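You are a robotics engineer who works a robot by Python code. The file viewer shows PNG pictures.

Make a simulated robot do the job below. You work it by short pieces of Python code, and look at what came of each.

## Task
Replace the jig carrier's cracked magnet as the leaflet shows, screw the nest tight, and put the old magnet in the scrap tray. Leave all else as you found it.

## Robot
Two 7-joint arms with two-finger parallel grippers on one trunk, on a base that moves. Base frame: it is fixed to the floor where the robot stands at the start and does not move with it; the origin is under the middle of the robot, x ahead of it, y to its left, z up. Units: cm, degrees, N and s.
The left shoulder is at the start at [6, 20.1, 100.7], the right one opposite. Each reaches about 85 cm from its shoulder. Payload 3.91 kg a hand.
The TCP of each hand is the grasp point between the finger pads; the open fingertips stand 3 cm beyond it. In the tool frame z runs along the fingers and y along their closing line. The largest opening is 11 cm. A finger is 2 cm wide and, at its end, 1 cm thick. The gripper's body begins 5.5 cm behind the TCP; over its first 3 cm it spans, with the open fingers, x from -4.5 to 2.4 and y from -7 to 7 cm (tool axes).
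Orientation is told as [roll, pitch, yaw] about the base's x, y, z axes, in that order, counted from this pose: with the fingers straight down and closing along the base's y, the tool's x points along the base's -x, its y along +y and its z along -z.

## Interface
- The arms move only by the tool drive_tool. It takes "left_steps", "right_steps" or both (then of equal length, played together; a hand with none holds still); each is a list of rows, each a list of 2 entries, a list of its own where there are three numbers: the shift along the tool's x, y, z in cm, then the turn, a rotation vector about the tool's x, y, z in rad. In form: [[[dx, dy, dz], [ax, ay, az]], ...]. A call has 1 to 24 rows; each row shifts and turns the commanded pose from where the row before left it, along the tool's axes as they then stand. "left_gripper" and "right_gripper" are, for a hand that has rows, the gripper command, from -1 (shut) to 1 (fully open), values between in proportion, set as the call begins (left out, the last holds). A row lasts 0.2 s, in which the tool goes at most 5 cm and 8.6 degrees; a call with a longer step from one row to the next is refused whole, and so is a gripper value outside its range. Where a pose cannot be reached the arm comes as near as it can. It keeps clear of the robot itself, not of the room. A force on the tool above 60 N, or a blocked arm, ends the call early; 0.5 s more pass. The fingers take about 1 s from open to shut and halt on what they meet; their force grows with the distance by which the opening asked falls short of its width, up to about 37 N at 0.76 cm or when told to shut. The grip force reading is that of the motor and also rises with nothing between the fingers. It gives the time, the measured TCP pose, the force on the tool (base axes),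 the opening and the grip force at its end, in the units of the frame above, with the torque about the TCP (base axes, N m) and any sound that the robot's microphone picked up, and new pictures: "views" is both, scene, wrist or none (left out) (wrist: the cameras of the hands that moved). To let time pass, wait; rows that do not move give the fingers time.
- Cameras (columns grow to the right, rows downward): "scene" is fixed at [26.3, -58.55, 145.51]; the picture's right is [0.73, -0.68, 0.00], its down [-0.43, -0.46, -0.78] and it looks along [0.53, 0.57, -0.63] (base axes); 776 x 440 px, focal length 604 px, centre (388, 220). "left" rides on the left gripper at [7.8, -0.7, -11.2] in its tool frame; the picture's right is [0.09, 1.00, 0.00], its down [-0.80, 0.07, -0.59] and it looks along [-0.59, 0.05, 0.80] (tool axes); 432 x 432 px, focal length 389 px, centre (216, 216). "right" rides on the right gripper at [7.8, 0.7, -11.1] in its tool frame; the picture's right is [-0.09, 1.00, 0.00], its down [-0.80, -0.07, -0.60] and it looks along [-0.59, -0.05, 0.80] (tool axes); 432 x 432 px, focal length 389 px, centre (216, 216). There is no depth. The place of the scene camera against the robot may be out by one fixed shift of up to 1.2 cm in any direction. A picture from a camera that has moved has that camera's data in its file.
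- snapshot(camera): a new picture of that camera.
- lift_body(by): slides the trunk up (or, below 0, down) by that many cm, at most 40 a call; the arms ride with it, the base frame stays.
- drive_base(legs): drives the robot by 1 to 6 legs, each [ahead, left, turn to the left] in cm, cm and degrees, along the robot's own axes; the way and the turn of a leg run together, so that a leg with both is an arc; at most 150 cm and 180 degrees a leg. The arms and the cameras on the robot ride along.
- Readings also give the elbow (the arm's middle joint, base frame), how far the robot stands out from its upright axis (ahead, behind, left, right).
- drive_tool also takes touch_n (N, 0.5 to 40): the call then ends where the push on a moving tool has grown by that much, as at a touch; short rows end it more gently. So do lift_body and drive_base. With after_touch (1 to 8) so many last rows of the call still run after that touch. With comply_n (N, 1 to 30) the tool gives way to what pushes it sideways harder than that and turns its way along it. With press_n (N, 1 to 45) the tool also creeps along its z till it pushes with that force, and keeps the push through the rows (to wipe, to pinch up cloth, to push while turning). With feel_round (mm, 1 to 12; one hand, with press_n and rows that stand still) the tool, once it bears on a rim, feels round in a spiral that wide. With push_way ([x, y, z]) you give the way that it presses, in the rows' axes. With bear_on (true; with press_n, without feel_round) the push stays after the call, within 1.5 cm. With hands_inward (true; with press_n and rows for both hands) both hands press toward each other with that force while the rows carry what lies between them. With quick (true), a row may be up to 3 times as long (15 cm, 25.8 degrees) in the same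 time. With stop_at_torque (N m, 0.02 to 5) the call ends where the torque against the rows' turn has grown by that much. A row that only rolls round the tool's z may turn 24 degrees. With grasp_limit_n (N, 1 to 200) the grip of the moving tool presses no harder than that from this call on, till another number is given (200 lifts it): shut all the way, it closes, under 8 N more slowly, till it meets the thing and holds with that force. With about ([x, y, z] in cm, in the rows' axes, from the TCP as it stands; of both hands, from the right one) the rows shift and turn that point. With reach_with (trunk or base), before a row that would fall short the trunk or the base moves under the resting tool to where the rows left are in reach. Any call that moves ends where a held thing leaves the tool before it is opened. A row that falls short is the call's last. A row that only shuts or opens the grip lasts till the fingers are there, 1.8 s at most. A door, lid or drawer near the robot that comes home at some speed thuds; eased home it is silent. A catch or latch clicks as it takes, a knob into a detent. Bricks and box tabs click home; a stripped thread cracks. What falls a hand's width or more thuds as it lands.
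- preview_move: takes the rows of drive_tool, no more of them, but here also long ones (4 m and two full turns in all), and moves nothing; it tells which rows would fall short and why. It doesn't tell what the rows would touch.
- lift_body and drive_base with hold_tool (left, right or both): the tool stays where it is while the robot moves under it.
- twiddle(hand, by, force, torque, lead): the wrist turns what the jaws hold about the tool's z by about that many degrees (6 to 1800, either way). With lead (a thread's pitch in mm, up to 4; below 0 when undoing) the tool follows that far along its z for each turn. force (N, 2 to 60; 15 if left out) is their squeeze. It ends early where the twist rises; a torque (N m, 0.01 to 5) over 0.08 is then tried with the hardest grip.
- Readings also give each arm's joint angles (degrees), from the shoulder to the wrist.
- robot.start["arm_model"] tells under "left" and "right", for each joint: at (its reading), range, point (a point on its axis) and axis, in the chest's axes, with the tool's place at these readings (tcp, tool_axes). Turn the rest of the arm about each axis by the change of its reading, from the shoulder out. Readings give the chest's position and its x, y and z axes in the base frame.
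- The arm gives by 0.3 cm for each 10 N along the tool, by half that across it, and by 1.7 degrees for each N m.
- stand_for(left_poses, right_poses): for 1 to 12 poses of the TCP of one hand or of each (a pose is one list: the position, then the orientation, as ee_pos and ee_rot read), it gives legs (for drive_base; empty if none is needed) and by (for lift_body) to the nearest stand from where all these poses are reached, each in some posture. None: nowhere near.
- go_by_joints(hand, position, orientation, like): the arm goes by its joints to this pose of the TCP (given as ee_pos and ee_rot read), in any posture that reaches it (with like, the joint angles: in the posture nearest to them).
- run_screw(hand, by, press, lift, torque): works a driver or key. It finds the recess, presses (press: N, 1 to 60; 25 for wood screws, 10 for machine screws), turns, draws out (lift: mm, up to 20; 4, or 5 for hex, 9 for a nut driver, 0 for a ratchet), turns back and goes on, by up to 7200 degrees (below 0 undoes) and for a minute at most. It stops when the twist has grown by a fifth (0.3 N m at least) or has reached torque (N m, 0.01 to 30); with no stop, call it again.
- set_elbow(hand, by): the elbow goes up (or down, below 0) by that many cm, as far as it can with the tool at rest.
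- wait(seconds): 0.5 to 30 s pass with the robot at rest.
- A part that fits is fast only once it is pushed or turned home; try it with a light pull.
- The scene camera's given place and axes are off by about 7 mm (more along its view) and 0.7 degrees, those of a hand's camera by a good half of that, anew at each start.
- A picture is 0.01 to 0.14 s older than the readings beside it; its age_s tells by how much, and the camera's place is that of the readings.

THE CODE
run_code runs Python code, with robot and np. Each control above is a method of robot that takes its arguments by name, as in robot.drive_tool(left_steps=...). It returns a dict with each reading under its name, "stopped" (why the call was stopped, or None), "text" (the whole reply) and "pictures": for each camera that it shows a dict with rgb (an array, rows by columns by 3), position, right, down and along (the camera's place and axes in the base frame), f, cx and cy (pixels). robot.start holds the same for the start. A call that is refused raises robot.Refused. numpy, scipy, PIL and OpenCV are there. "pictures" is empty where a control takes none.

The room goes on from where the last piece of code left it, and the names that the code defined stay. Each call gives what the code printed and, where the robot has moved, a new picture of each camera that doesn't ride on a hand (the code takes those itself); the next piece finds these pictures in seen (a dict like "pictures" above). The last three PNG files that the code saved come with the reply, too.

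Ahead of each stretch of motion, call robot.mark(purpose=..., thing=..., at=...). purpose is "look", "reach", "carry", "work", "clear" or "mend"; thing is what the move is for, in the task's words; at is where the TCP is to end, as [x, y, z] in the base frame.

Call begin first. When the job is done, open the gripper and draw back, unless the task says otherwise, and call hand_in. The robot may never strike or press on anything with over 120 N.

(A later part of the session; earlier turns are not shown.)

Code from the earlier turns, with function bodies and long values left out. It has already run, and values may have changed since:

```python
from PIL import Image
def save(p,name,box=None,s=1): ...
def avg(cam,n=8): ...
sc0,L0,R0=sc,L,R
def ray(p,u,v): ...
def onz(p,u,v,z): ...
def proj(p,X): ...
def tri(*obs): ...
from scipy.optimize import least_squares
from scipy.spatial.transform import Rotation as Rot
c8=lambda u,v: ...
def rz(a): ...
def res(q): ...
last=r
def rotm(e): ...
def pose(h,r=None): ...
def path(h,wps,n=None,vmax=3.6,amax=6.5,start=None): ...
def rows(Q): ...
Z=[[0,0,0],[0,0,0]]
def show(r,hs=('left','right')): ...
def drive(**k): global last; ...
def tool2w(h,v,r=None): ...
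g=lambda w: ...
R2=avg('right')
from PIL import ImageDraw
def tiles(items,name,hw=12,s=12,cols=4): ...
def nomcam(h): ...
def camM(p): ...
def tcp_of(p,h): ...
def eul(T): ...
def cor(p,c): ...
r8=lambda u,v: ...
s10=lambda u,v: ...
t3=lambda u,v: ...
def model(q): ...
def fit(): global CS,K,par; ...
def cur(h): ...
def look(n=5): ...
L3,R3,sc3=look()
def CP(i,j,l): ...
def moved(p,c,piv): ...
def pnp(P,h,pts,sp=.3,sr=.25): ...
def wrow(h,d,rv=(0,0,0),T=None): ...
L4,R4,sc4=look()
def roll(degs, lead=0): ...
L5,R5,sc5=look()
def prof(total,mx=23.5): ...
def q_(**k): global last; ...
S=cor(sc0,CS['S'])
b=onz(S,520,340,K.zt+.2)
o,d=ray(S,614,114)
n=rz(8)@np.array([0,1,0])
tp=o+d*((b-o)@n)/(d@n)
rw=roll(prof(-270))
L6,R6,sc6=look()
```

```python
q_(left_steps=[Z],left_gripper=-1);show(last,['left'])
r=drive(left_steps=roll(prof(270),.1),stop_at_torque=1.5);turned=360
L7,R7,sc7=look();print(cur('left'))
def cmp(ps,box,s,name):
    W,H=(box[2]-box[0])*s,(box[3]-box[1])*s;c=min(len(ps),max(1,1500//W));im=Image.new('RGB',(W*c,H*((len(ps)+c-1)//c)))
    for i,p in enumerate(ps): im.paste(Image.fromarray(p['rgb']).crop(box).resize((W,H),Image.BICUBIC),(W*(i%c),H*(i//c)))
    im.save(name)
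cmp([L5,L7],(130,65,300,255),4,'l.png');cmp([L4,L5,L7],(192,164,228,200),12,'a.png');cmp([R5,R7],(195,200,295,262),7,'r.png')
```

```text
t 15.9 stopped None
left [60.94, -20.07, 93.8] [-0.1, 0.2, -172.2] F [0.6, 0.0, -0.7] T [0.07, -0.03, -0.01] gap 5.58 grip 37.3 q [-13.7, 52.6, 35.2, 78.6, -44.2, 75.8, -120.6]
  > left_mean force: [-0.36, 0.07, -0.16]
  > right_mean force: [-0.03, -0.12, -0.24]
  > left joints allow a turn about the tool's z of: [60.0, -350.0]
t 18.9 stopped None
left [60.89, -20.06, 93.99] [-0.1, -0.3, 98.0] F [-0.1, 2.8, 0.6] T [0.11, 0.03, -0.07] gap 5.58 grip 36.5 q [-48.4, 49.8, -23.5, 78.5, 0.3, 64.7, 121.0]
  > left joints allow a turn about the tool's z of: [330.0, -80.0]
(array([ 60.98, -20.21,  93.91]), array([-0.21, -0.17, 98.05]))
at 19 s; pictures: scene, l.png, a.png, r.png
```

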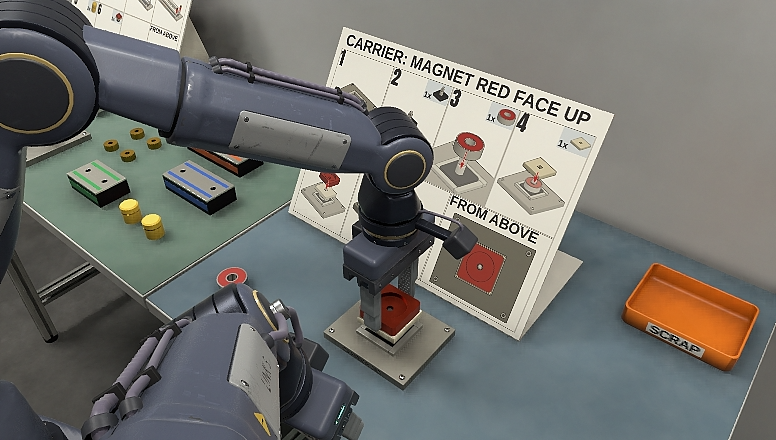

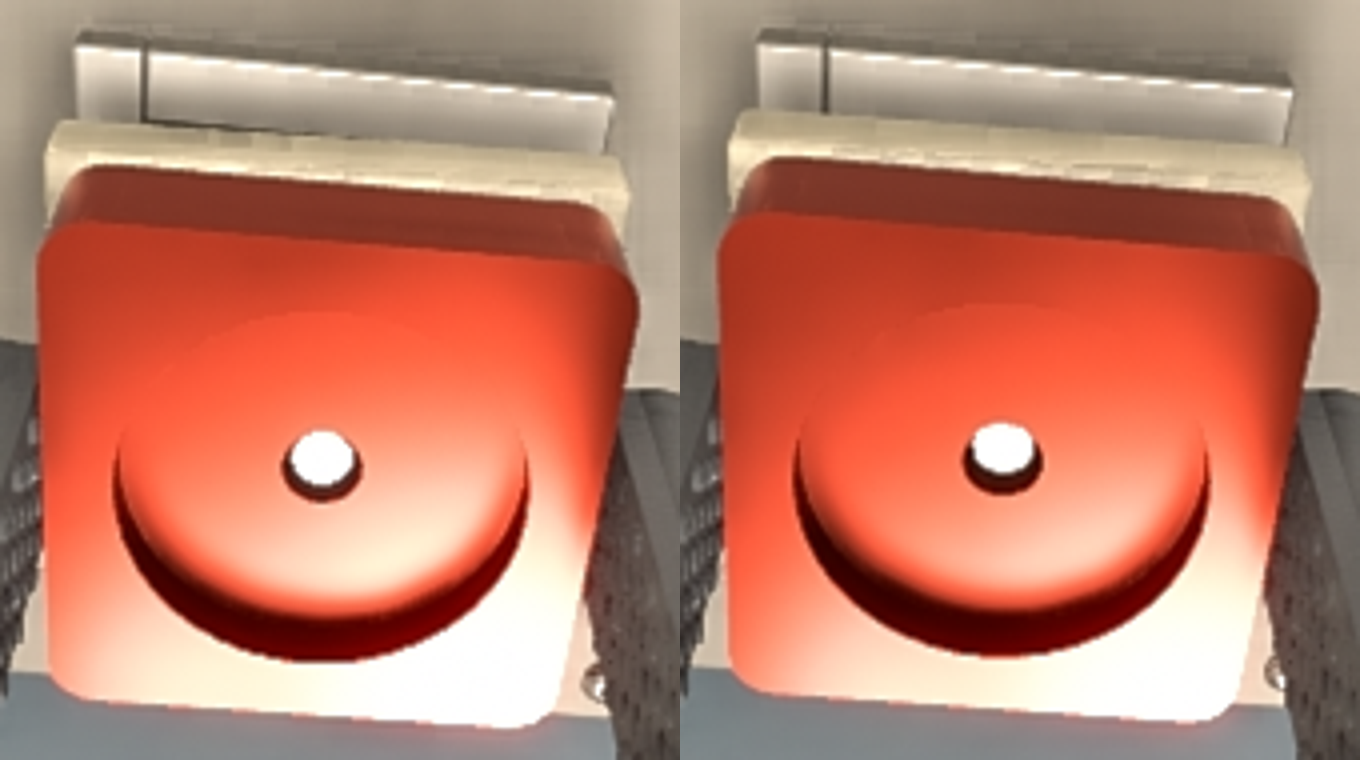

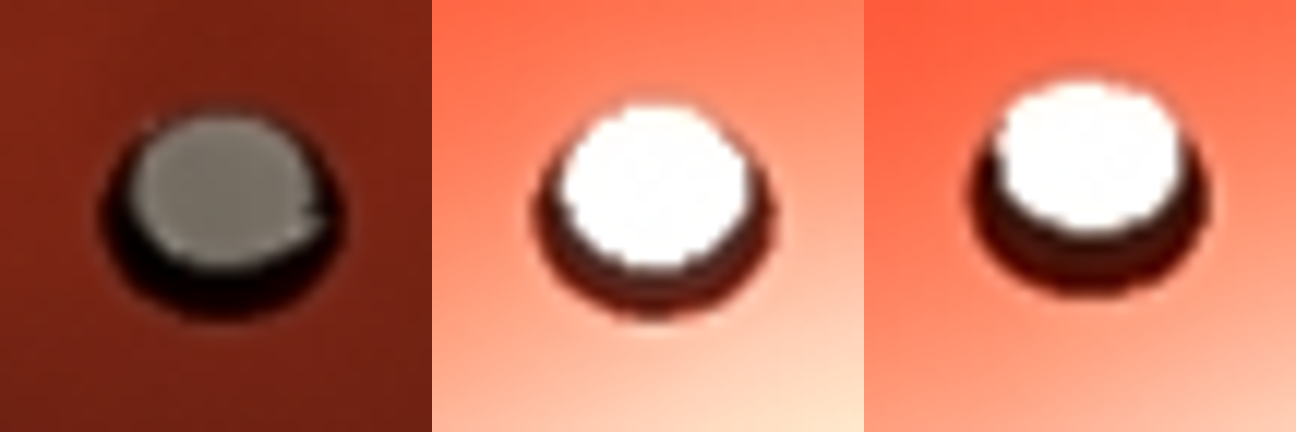

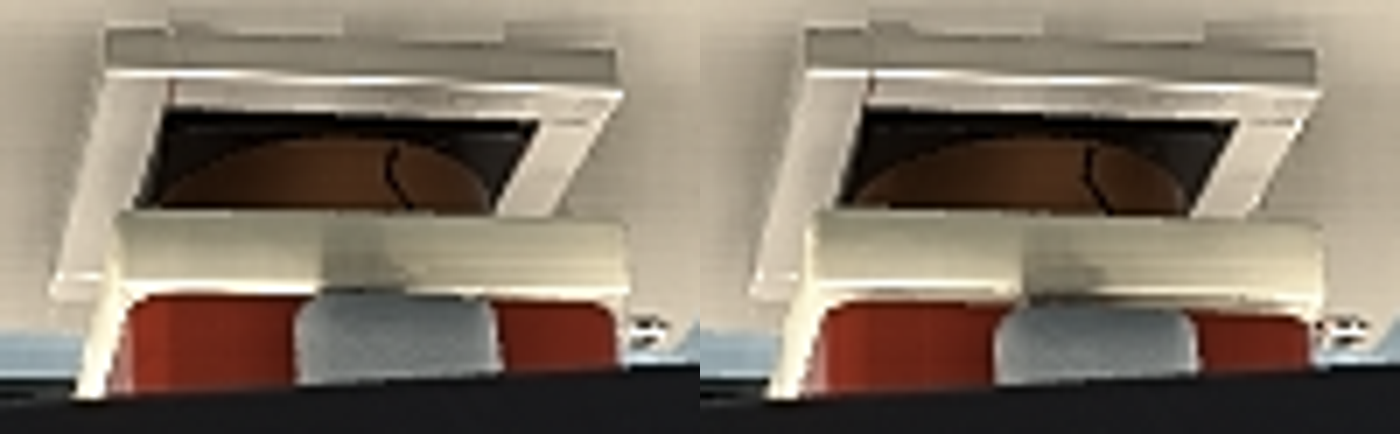

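```python
from scipy.ndimage import map_coordinates,gaussian_filter1d
def edgepts(img,uv,nrm,rng=4,chan=None):
    im=np.asarray(img,float);t=np.arange(-rng-2,rng+2.01,.25)
    P=uv[:,None,:]+t[None,:,None]*nrm[:,None,:]
    pr=np.stack([map_coordinates(im[...,c],[P[...,1]-.5,P[...,0]-.5],order=1,mode='nearest') for c in range(3)],-1)
    if chan is not None: pr=(pr@np.array(chan,float))[...,None]
    gr=np.linalg.norm(gaussian_filter1d(pr,3,axis=1,order=1),axis=-1);gr[:,:8]=0;gr[:,-8:]=0
    i=gr.argmax(1);ok=(gr.max(1)>1.5)&(i>8)&(i<len(t)-9)&(uv>3).all(1)&(uv[:,0]<im.shape[1]-3)&(uv[:,1]<im.shape[0]-3)
    return uv+t[i][:,None]*nrm,ok
def efit(img,fun,x0,sig,rngs=(6,3,2),mask=None,chan=None,name=None,box=None,s=3):
    # fun(x) -> (uv, uv2): points and neighbours along the curve
    x=np.array(x0,float);x0=x.copy()
    for rng in rngs:
        a,b=fun(x);t=b-a;t/=np.linalg.norm(t,axis=1)[:,None];n=np.c_[-t[:,1],t[:,0]]
        e,ok=edgepts(img,a,n,rng,chan)
        if mask is not None: ok&=mask(a)
        sol=least_squares(lambda y:np.r_[((fun(y)[0]-e)*n).sum(1)[ok]/.5,(y-x0)/np.array(sig)],x,loss='cauchy',f_scale=1.5);x=sol.x
    if name:
        box=box or (0,0,img.shape[1],img.shape[0]);im=Image.fromarray(img).crop(box);im=im.resize((im.width*s,im.height*s),Image.BICUBIC);d=ImageDraw.Draw(im)
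        for (u,v),o in zip(fun(x)[0],ok): U,V=(u-box[0])*s,(v-box[1])*s;d.ellipse([U-1.5,V-1.5,U+1.5,V+1.5],fill=(0,255,0) if o else (0,0,255))
        im.save(name)
    return x,int(ok.sum()),float(np.median(np.abs(sol.fun[:ok.sum()]))*.5)
def seg(a,b,n=12):
    a,b=np.array(a,float),np.array(b,float);t=np.linspace(0,1,n)[:,None];P=a+(b-a)*t;return P,P+(b-a)*.01
def circ(r,z,a0=0,a1=360,n=36):
    t=np.radians(np.linspace(a0,a1,n));f=lambda t:np.c_[r*np.cos(t),r*np.sin(t),0*t+z];return f(t),f(t+.01)
def cat(*c): return np.vstack([x[0] for x in c]),np.vstack([x[1] for x in c])
def toolcam(h):
    A,c=nomcam(h);return cor(dict(position=c,right=A[:,0],down=A[:,1],along=A[:,2],f=388.9,cx=216,cy=216),CS[h[0].upper()])
def infit(P,h,curves,x0,sig=(.5,.5,.5,3),**k):
    C=toolcam(h);f=lambda x:tuple(proj(C,c@rz(x[3]).T+x[:3]) for c in curves)
    return efit(P['rgb'],f,x0,sig,**k)
w=2.8
NEST=cat(seg([-2.1,-w,0],[2.1,-w,0]),seg([-2.1,w,0],[2.1,w,0]),seg([-w,-2.1,0],[-w,2.1,0]),seg([w,-2.1,1.5],[w,2.1,1.5]),circ(2.1,0,80,280,20))
def nest(P,z=1.9,**k):
    x,n,e=infit(P,'left',NEST,[0,0,z,0],**k);print('nest top in tool',x,n,round(e,2));return x
for P in (L3,L4,L5,L6,L7): nest(P)
def regrip(back,d=(0,0,0)):
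    q_(left_steps=[Z],left_gripper=g(8.8));assert last['left_finger_gap']>8.3
    rw=roll(prof(back));rw[0][0]=wrow('left',d)[0];q_(left_steps=rw)
    P=avg('left',4);return P,nest(P)
P,x=regrip(-270,[0,.02,0])
assert np.abs(x[:2]).max()<.15 and abs(x[3])<3
q_(left_steps=[Z],left_gripper=-1);print(last['left_finger_gap'],last['left_ee_pos'],last['left_force'])
r=drive(left_steps=roll(prof(270),.125),stop_at_torque=1.5);turned+=270
L8,R8,sc8=look();nest(L8)
cmp([L5,L7,L8],(192,164,228,200),12,'a.png');cmp([R7,R8],(195,200,295,262),7,'r.png')
```

```text
nest top in tool [ 0.19 -0.06  1.85  0.09] 68 0.24
nest top in tool [-0.03  0.01  1.9   0.09] 67 0.25
nest top in tool [-0.01  0.01  1.86 -0.01] 67 0.25
nest top in tool [-0.04  0.04  1.86 -0.13] 67 0.22
nest top in tool [0.05 0.01 1.9  0.04] 67 0.24
nest top in tool [ 0.04  0.1   1.93 -0.48] 65 0.04
5.58 [60.84, -19.99, 93.92] [-0.6, -0.3, -0.5]
t 27.6 stopped None
left [60.92, -20.17, 93.98] [0.0, 0.0, 97.9] F [-1.8, 0.3, -0.3] T [-0.08, -0.03, -0.01] gap 5.58 grip 36.3 q [-47.6, 49.6, -22.6, 78.4, 0.0, 64.9, 121.0]
  > left joints allow a turn about the tool's z of: [330.0, -80.0]
nest top in tool [ 0.01  0.01  1.86 -0.16] 67 0.24
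at 28 s; pictures: scene, a.png, r.png
```

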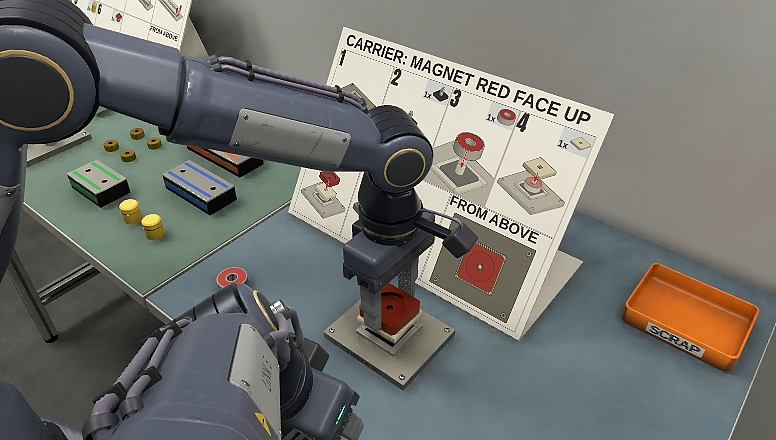

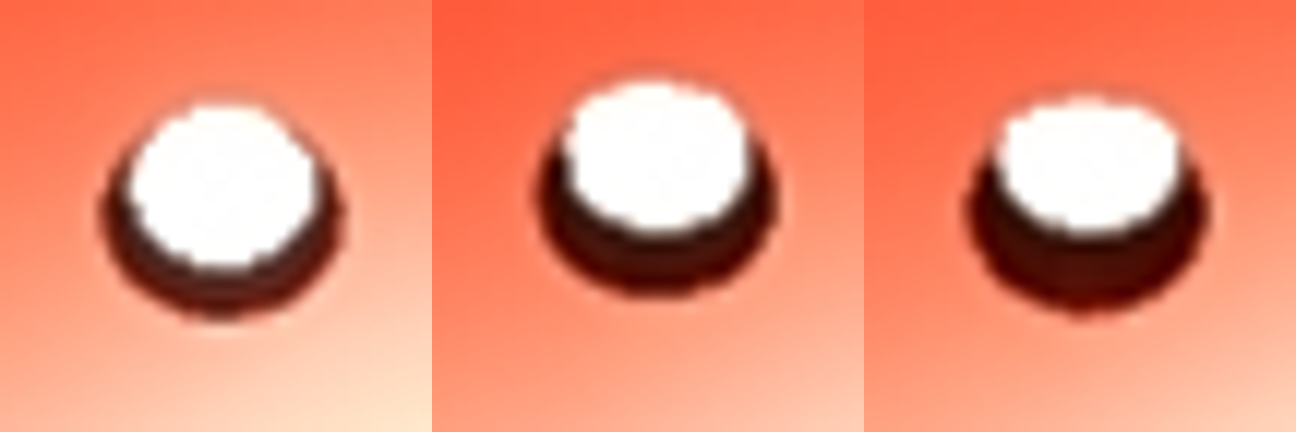

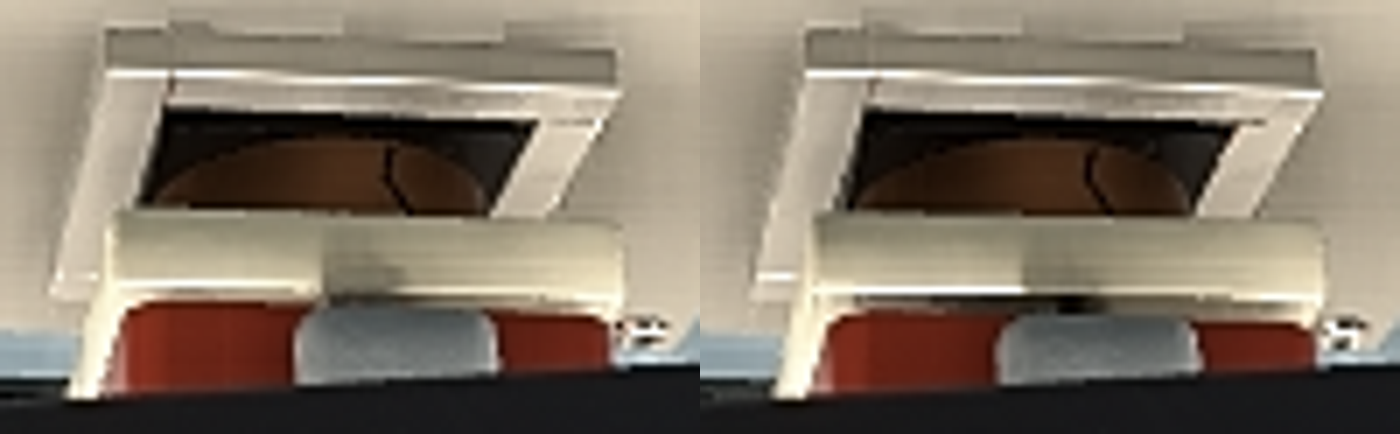

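```python
P,x=regrip(-270,[-.02,-.01,0]);Pb=P
assert np.abs(x[:2]).max()<.16 and abs(x[3])<3 and abs(x[2]-1.88)<.12
q_(left_steps=[Z],left_gripper=-1);print(last['left_finger_gap'],last['left_ee_pos'],last['left_force'])
r=drive(left_steps=roll(prof(270),.135),stop_at_torque=1.5);turned+=270
L9,R9,sc9=look();nest(L9)
cmp([L8,Pb,L9],(192,164,228,200),12,'a.png');cmp([R8,R9],(195,200,295,262),7,'r.png')
```

```text
nest top in tool [ 0.06  0.02  1.86 -0.38] 65 0.05
5.55 [60.79, -20.06, 93.96] [0.4, -0.1, 0.0]
t 36.0 stopped None
left [60.83, -20.04, 94.16] [-0.3, -0.1, 98.1] F [2.7, 2.2, -0.2] T [0.06, -0.05, -0.03] gap 5.55 grip 36.8 q [-47.6, 49.3, -22.0, 78.4, -0.9, 65.0, 121.9]
  > left joints allow a turn about the tool's z of: [330.0, -80.0]
nest top in tool [ 0.06  0.01  1.87 -0.2 ] 67 0.24
at 36 s; pictures: scene, a.png, r.png
```

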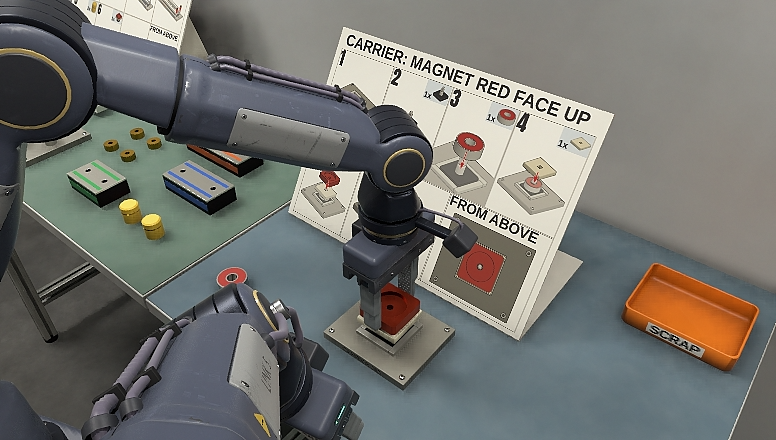

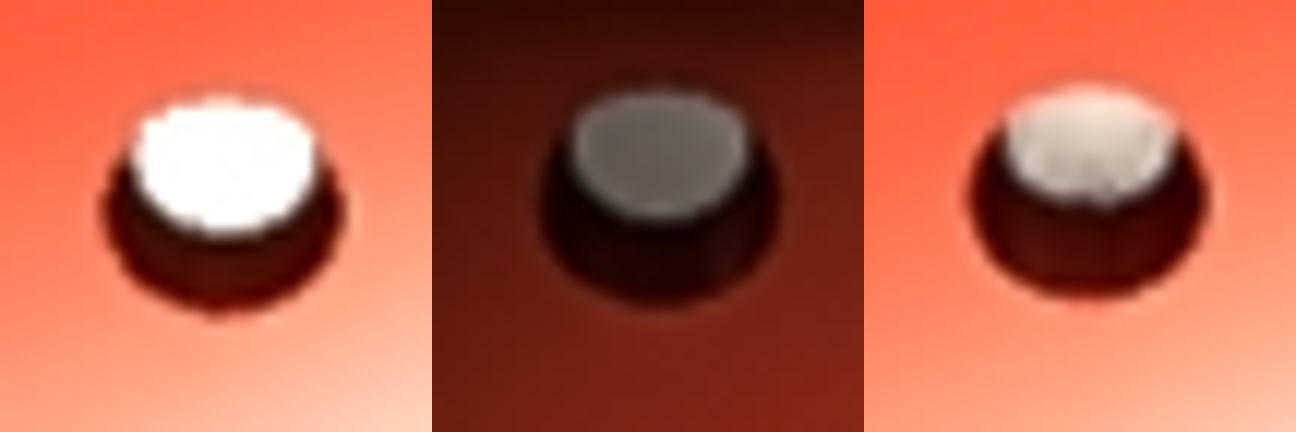

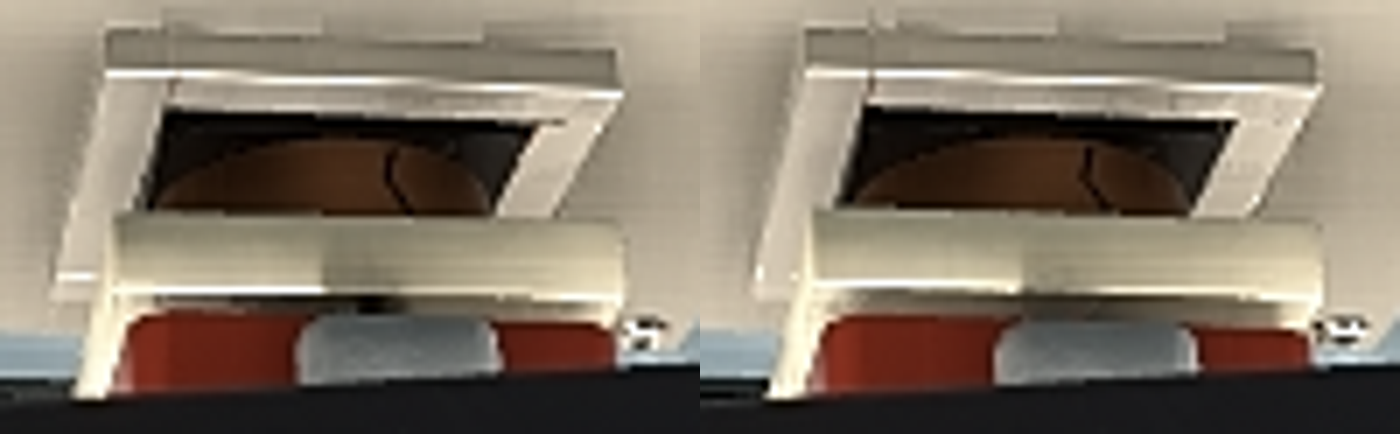

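```python
P,x=regrip(-270,[.02,.01,0]);Pb=P
assert np.abs(x[:2]).max()<.16 and abs(x[3])<3 and abs(x[2]-1.88)<.12
q_(left_steps=[Z],left_gripper=-1);print(last['left_finger_gap'],last['left_ee_pos'],last['left_force'])
r=drive(left_steps=roll(prof(270),.13)+[[[0,0,-.15],[0,0,0]],Z,Z],stop_at_torque=1.5);turned+=270
L10,R10,sc10=look();nest(L10)
cmp([L9,Pb,L10],(192,164,228,200),12,'a.png');cmp([R9,R10],(195,200,295,262),7,'r.png')
```

```text
nest top in tool [0.06 0.08 1.97 0.03] 66 0.24
5.56 [60.86, -20.08, 94.25] [-1.7, -1.0, -0.2]
t 44.9 stopped None
left [60.84, -20.03, 94.32] [-0.3, 0.0, 98.0] F [1.1, -0.2, -0.7] T [0.0, 0.05, -0.06] gap 5.56 grip 37.3 q [-47.9, 49.1, -22.6, 78.4, -0.4, 65.1, 121.3]
  > left_mean force: [-0.99, -0.2, -0.02]
  > right_mean force: [0.42, 0.45, -0.58]
  > left joints allow a turn about the tool's z of: [330.0, -80.0]
nest top in tool [ 0.08  0.01  1.92 -0.33] 66 0.24
at 45 s; pictures: scene, a.png, r.png
```

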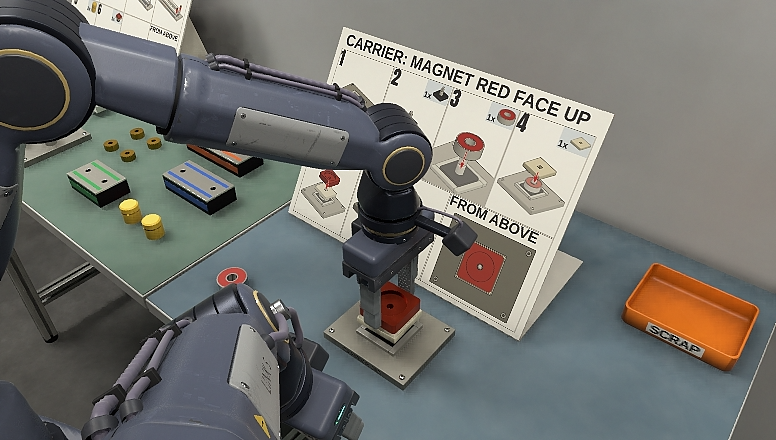

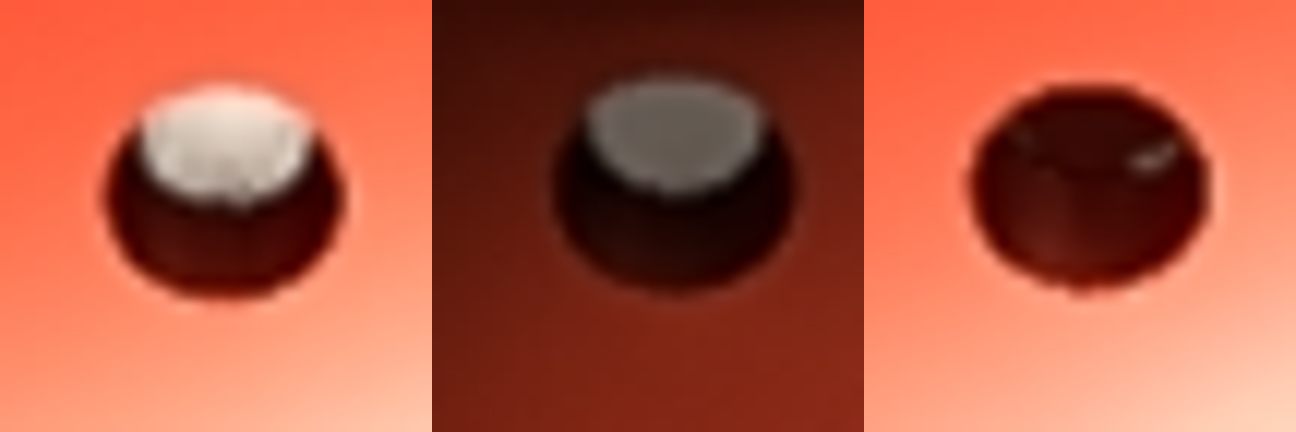

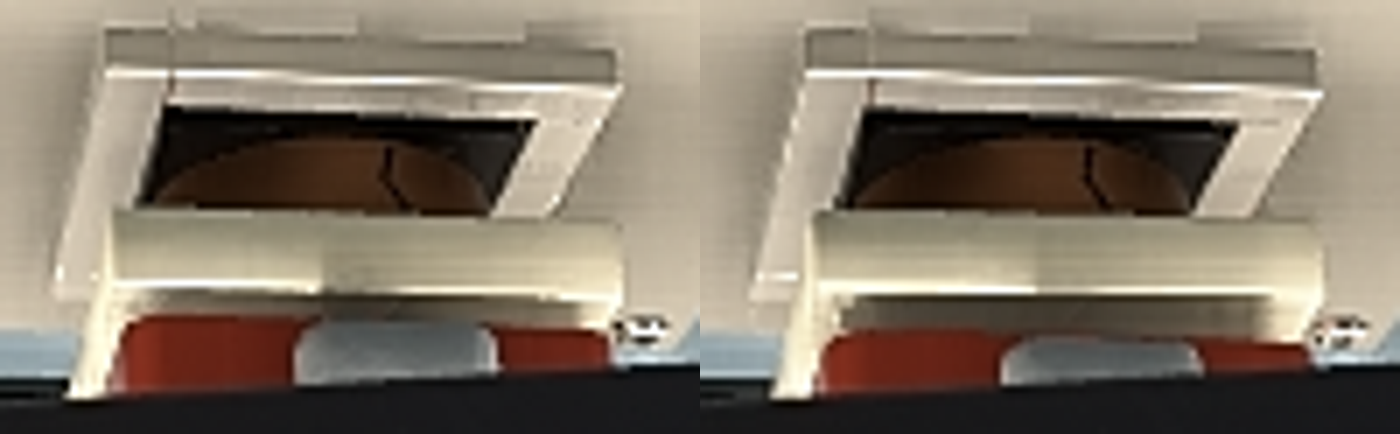

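```python
robot.mark(purpose='carry',thing='nest',at=[60.9,-20.05,94.7])
r=drive(left_steps=[[[0,0,-.17],[0,0,0]]]*2+[Z,Z],touch_n=6)
L11,R11,sc11=look();nest(L11)
cmp([L9,L10,L11],(192,164,228,200),12,'a.png');cmp([R10,R11],(195,200,295,262),7,'r.png')
```

```text
t 45.9 stopped None
left [61.01, -19.94, 94.68] [-0.3, 0.0, 97.9] F [-0.7, 0.0, 0.4] T [0.0, 0.02, 0.01] gap 5.56 grip 36.4 q [-47.9, 48.9, -22.6, 78.0, -0.4, 65.7, 121.2]
  > left_mean force: [0.02, -0.28, -0.8]
  > right_mean force: [0.01, 0.27, -0.21]
  > left joints allow a turn about the tool's z of: [330.0, -80.0]
nest top in tool [ 0.08  0.01  1.91 -0.28] 66 0.25
at 46 s; pictures: scene, a.png, r.png
```

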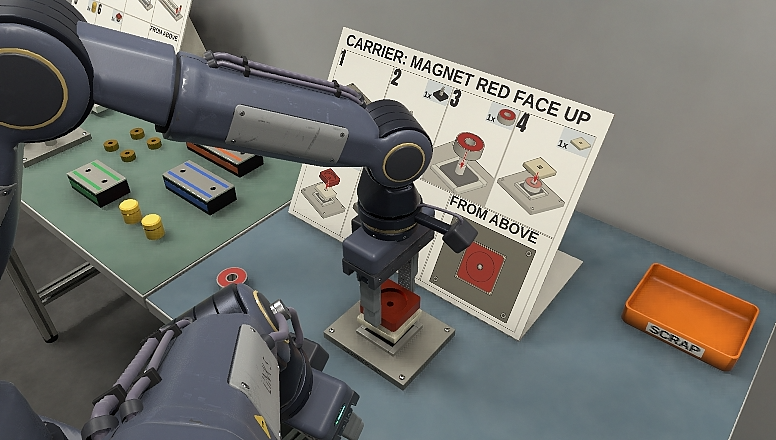

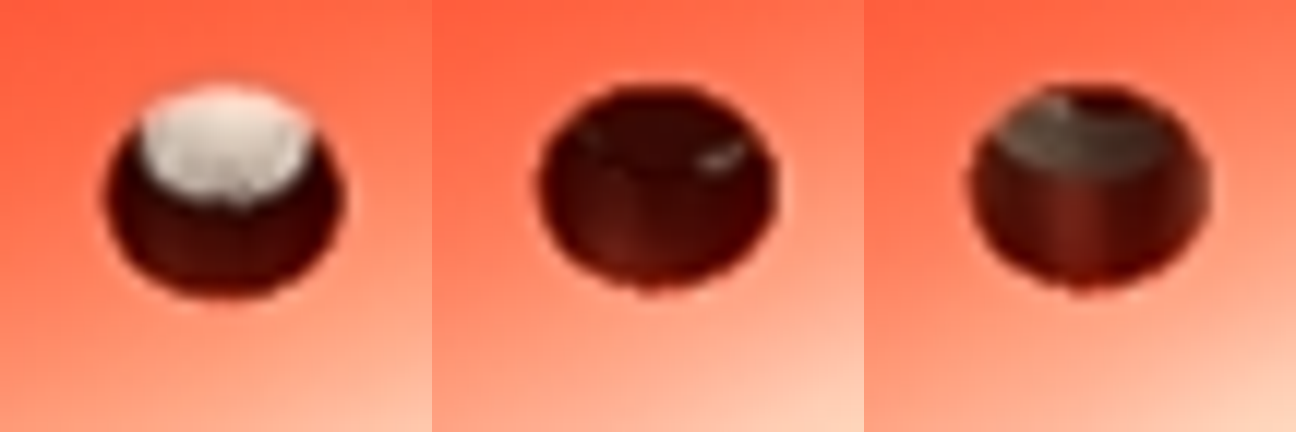

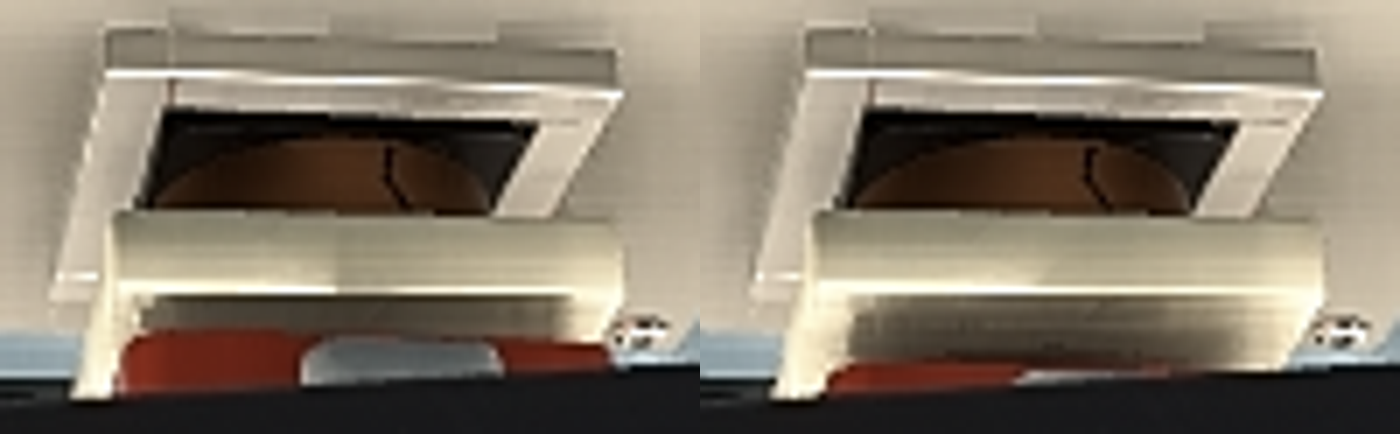

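```python
def est(h):
    p,e=cur(h);p2,e2=pose(h);e=e2+((e-e2+180)%360-180)/2;return (p+p2)/2,e
NP=CP(1,14,0);PP=CP(-8,13.5,0);print(NP,PP)
robot.mark(purpose='carry',thing='nest',at=[NP[0],NP[1],89.4])
st=(np.array([60.9,-20.05,94.68]),np.array([0,0,98.]))
Q=path('left',[([60.9,-19.9,96],[0,0,96],2),([60.2,-10,95.5],[0,0,65]),([NP[0],NP[1],92],[0,0,53]),([NP[0],NP[1],90.0],[0,0,53],2)],start=st)
r=drive(left_steps=rows(Q))
r=drive(left_steps=[[[0,0,.15],[0,0,0]]]*8,touch_n=2.5)
L12,R12,sc12=look();nest(L12)
save(L12,'l.png',s=2);save(sc12,'a.png',(280,230,460,390),7)
```

```text
[59.86 -6.14 85.95] [51.02 -7.89 85.95]
t 47.4 stopped stopped in row 5 (left hand): the held thing left the tool; the commanded pose is now the measured one
left [60.87, -17.47, 95.96] [-0.2, -0.1, 86.6] F [-0.4, 0.2, 0.7] T [0.02, -0.02, 0.03] gap 0.15 grip 0.1 q [-45.1, 45.3, -20.8, 79.6, -3.3, 66.8, 109.1]
  > left joints allow a turn about the tool's z of: [310.0, -90.0]
  > stopped in row 5 (left hand): the held thing left the tool; the commanded pose is now the measured one
t 49.3 stopped stopped in row 7 (left hand): the force on the tool changed by as much as was asked; the commanded pose now lies on the row's line, as far along as the tool got
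left [60.82, -17.46, 95.3] [-0.1, -0.1, 86.6] F [0.4, 0.9, 0.2] T [0.0, -0.03, -0.02] gap 0.0 grip 26.0 q [-44.9, 45.7, -20.8, 80.3, -3.2, 65.6, 109.1]
  > left joints allow a turn about the tool's z of: [310.0, -90.0]
  > stopped in row 7 (left hand): the force on the tool changed by as much as was asked; the commanded pose now lies on the row's line, as far along as the tool got
nest top in tool [-0.47 -0.01  2.67  0.93] 11 0.39
at 49 s; pictures: scene, l.png, a.png
```

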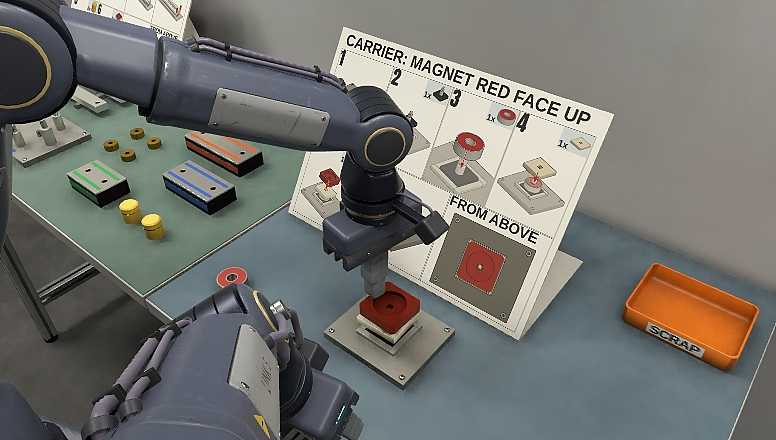

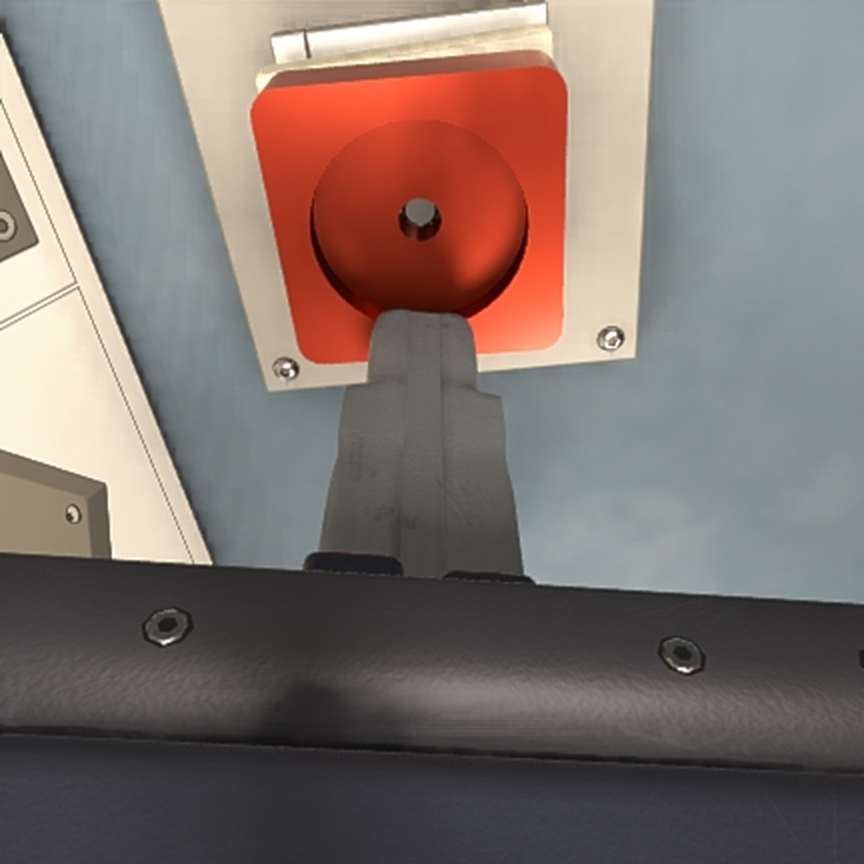

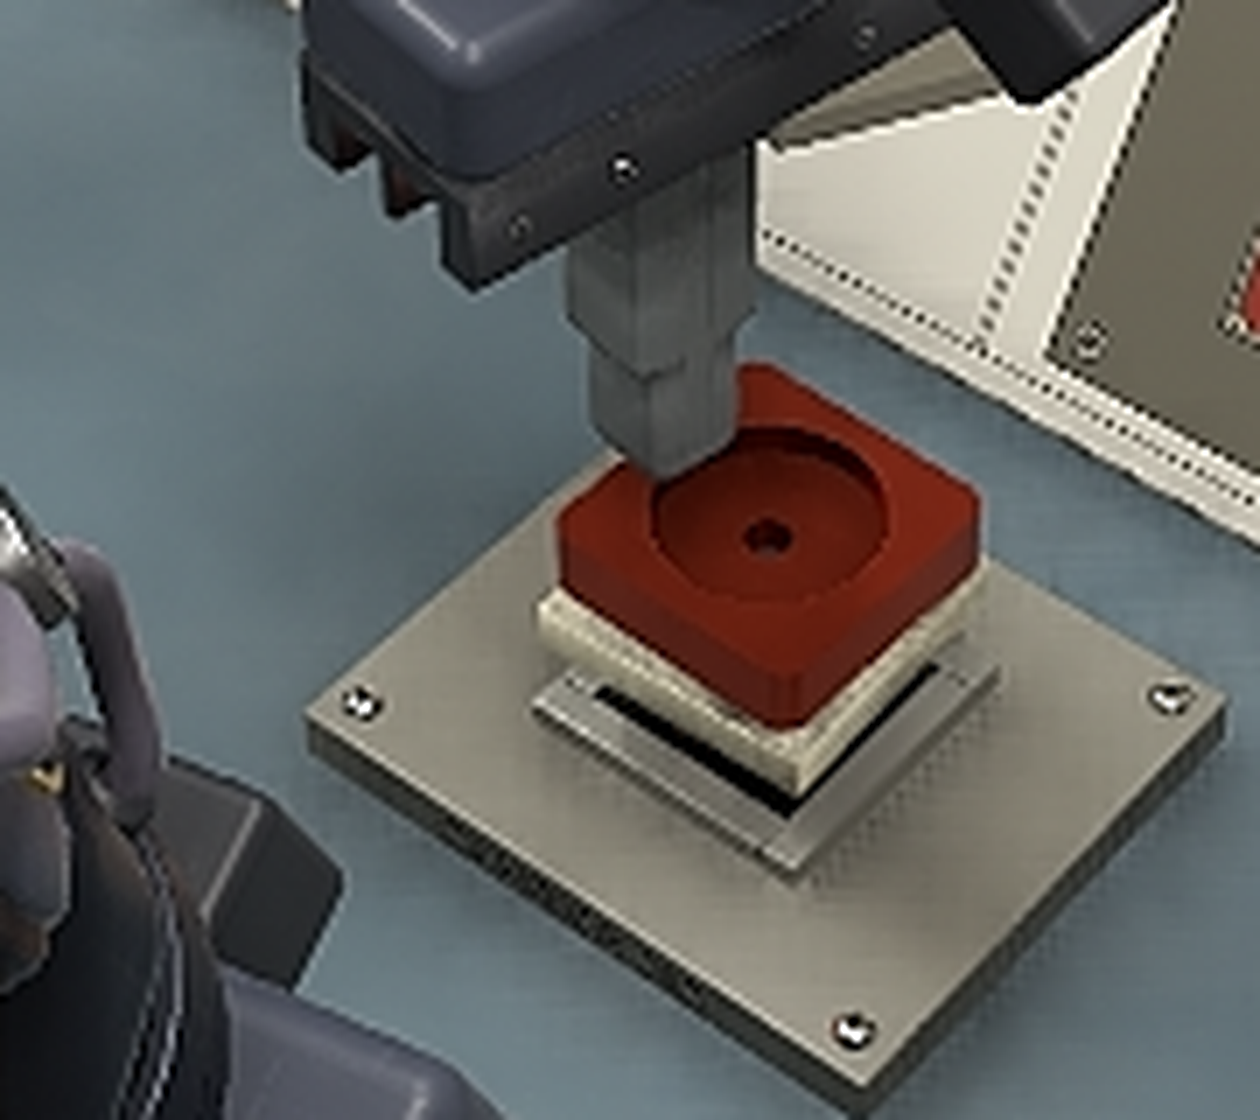

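```python
print(Q[:7])
def wfit(P,C,curves,x0,sig,**k):
    f=lambda x:tuple(proj(C,c@Rot.from_euler('zxy',x[3:6],degrees=True).as_matrix().T+x[:3]) for c in curves)
    return efit(P['rgb'],f,x0,sig,**k)
NW=cat(seg([-2.1,-w,0],[2.1,-w,0]),seg([-2.1,w,0],[2.1,w,0]),seg([-w,-2.1,0],[-w,2.1,0]),seg([w,-2.1,0],[w,2.1,0]),circ(2.1,0))
print('L',wfit(L12,cor(L12,CS['L']),NW,[60.83,-20.1,92.2,6,0,0],[.5,.5,.5,5,3,3],rngs=(8,5,3,2),mask=lambda a:~((a[:,1]>152)&(a[:,0]>180)&(a[:,0]<242)),name='l.png',box=(100,0,330,200),s=5))
S=cor(sc0,CS['S'])
print('S now',wfit(sc12,S,NW,[60.83,-20.1,92.2,6,0,0],[.05,.05,.5,5,3,3],rngs=(2,2),mask=lambda a:~((a[:,1]<300)&(a[:,0]>366)&(a[:,0]<387))))
print('S start',wfit(sc0,S,NW,[60.83,-20.1,91.8,8,0,0],[.05,.05,.5,5,3,3],rngs=(2,2)))
cmp([R2,R9,R10,R12],(195,200,295,262),7,'r.png');cmp([sc0,sc9,sc11,sc12],(345,270,435,365),8,'a.png')
```

```text
[[ 60.9  -20.05  94.68   0.     0.    98.  ]
 [ 60.9  -20.02  95.37   0.     0.    97.3 ]
 [ 60.9  -19.84  96.     0.     0.    95.44]
 [ 60.86 -19.09  95.98   0.     0.    91.97]
 [ 60.77 -17.75  95.95   0.     0.    87.49]
 [ 60.65 -16.02  95.89   0.     0.    82.33]
 [ 60.51 -14.08  95.8    0.     0.    76.83]]
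L (array([ 60.98, -20.18,  92.24,   6.01,  -0.23,  -0.09]), 69, 0.07593553637856809)
S now (array([ 60.87, -20.15,  92.08,   6.4 ,   0.54,  -0.06]), 57, 0.046368046412582214)
S start (array([ 60.86, -20.14,  91.7 ,   8.4 ,   1.03,  -0.05]), 83, 0.027593344431677963)
at 49 s; pictures: l.png, r.png, a.png
```

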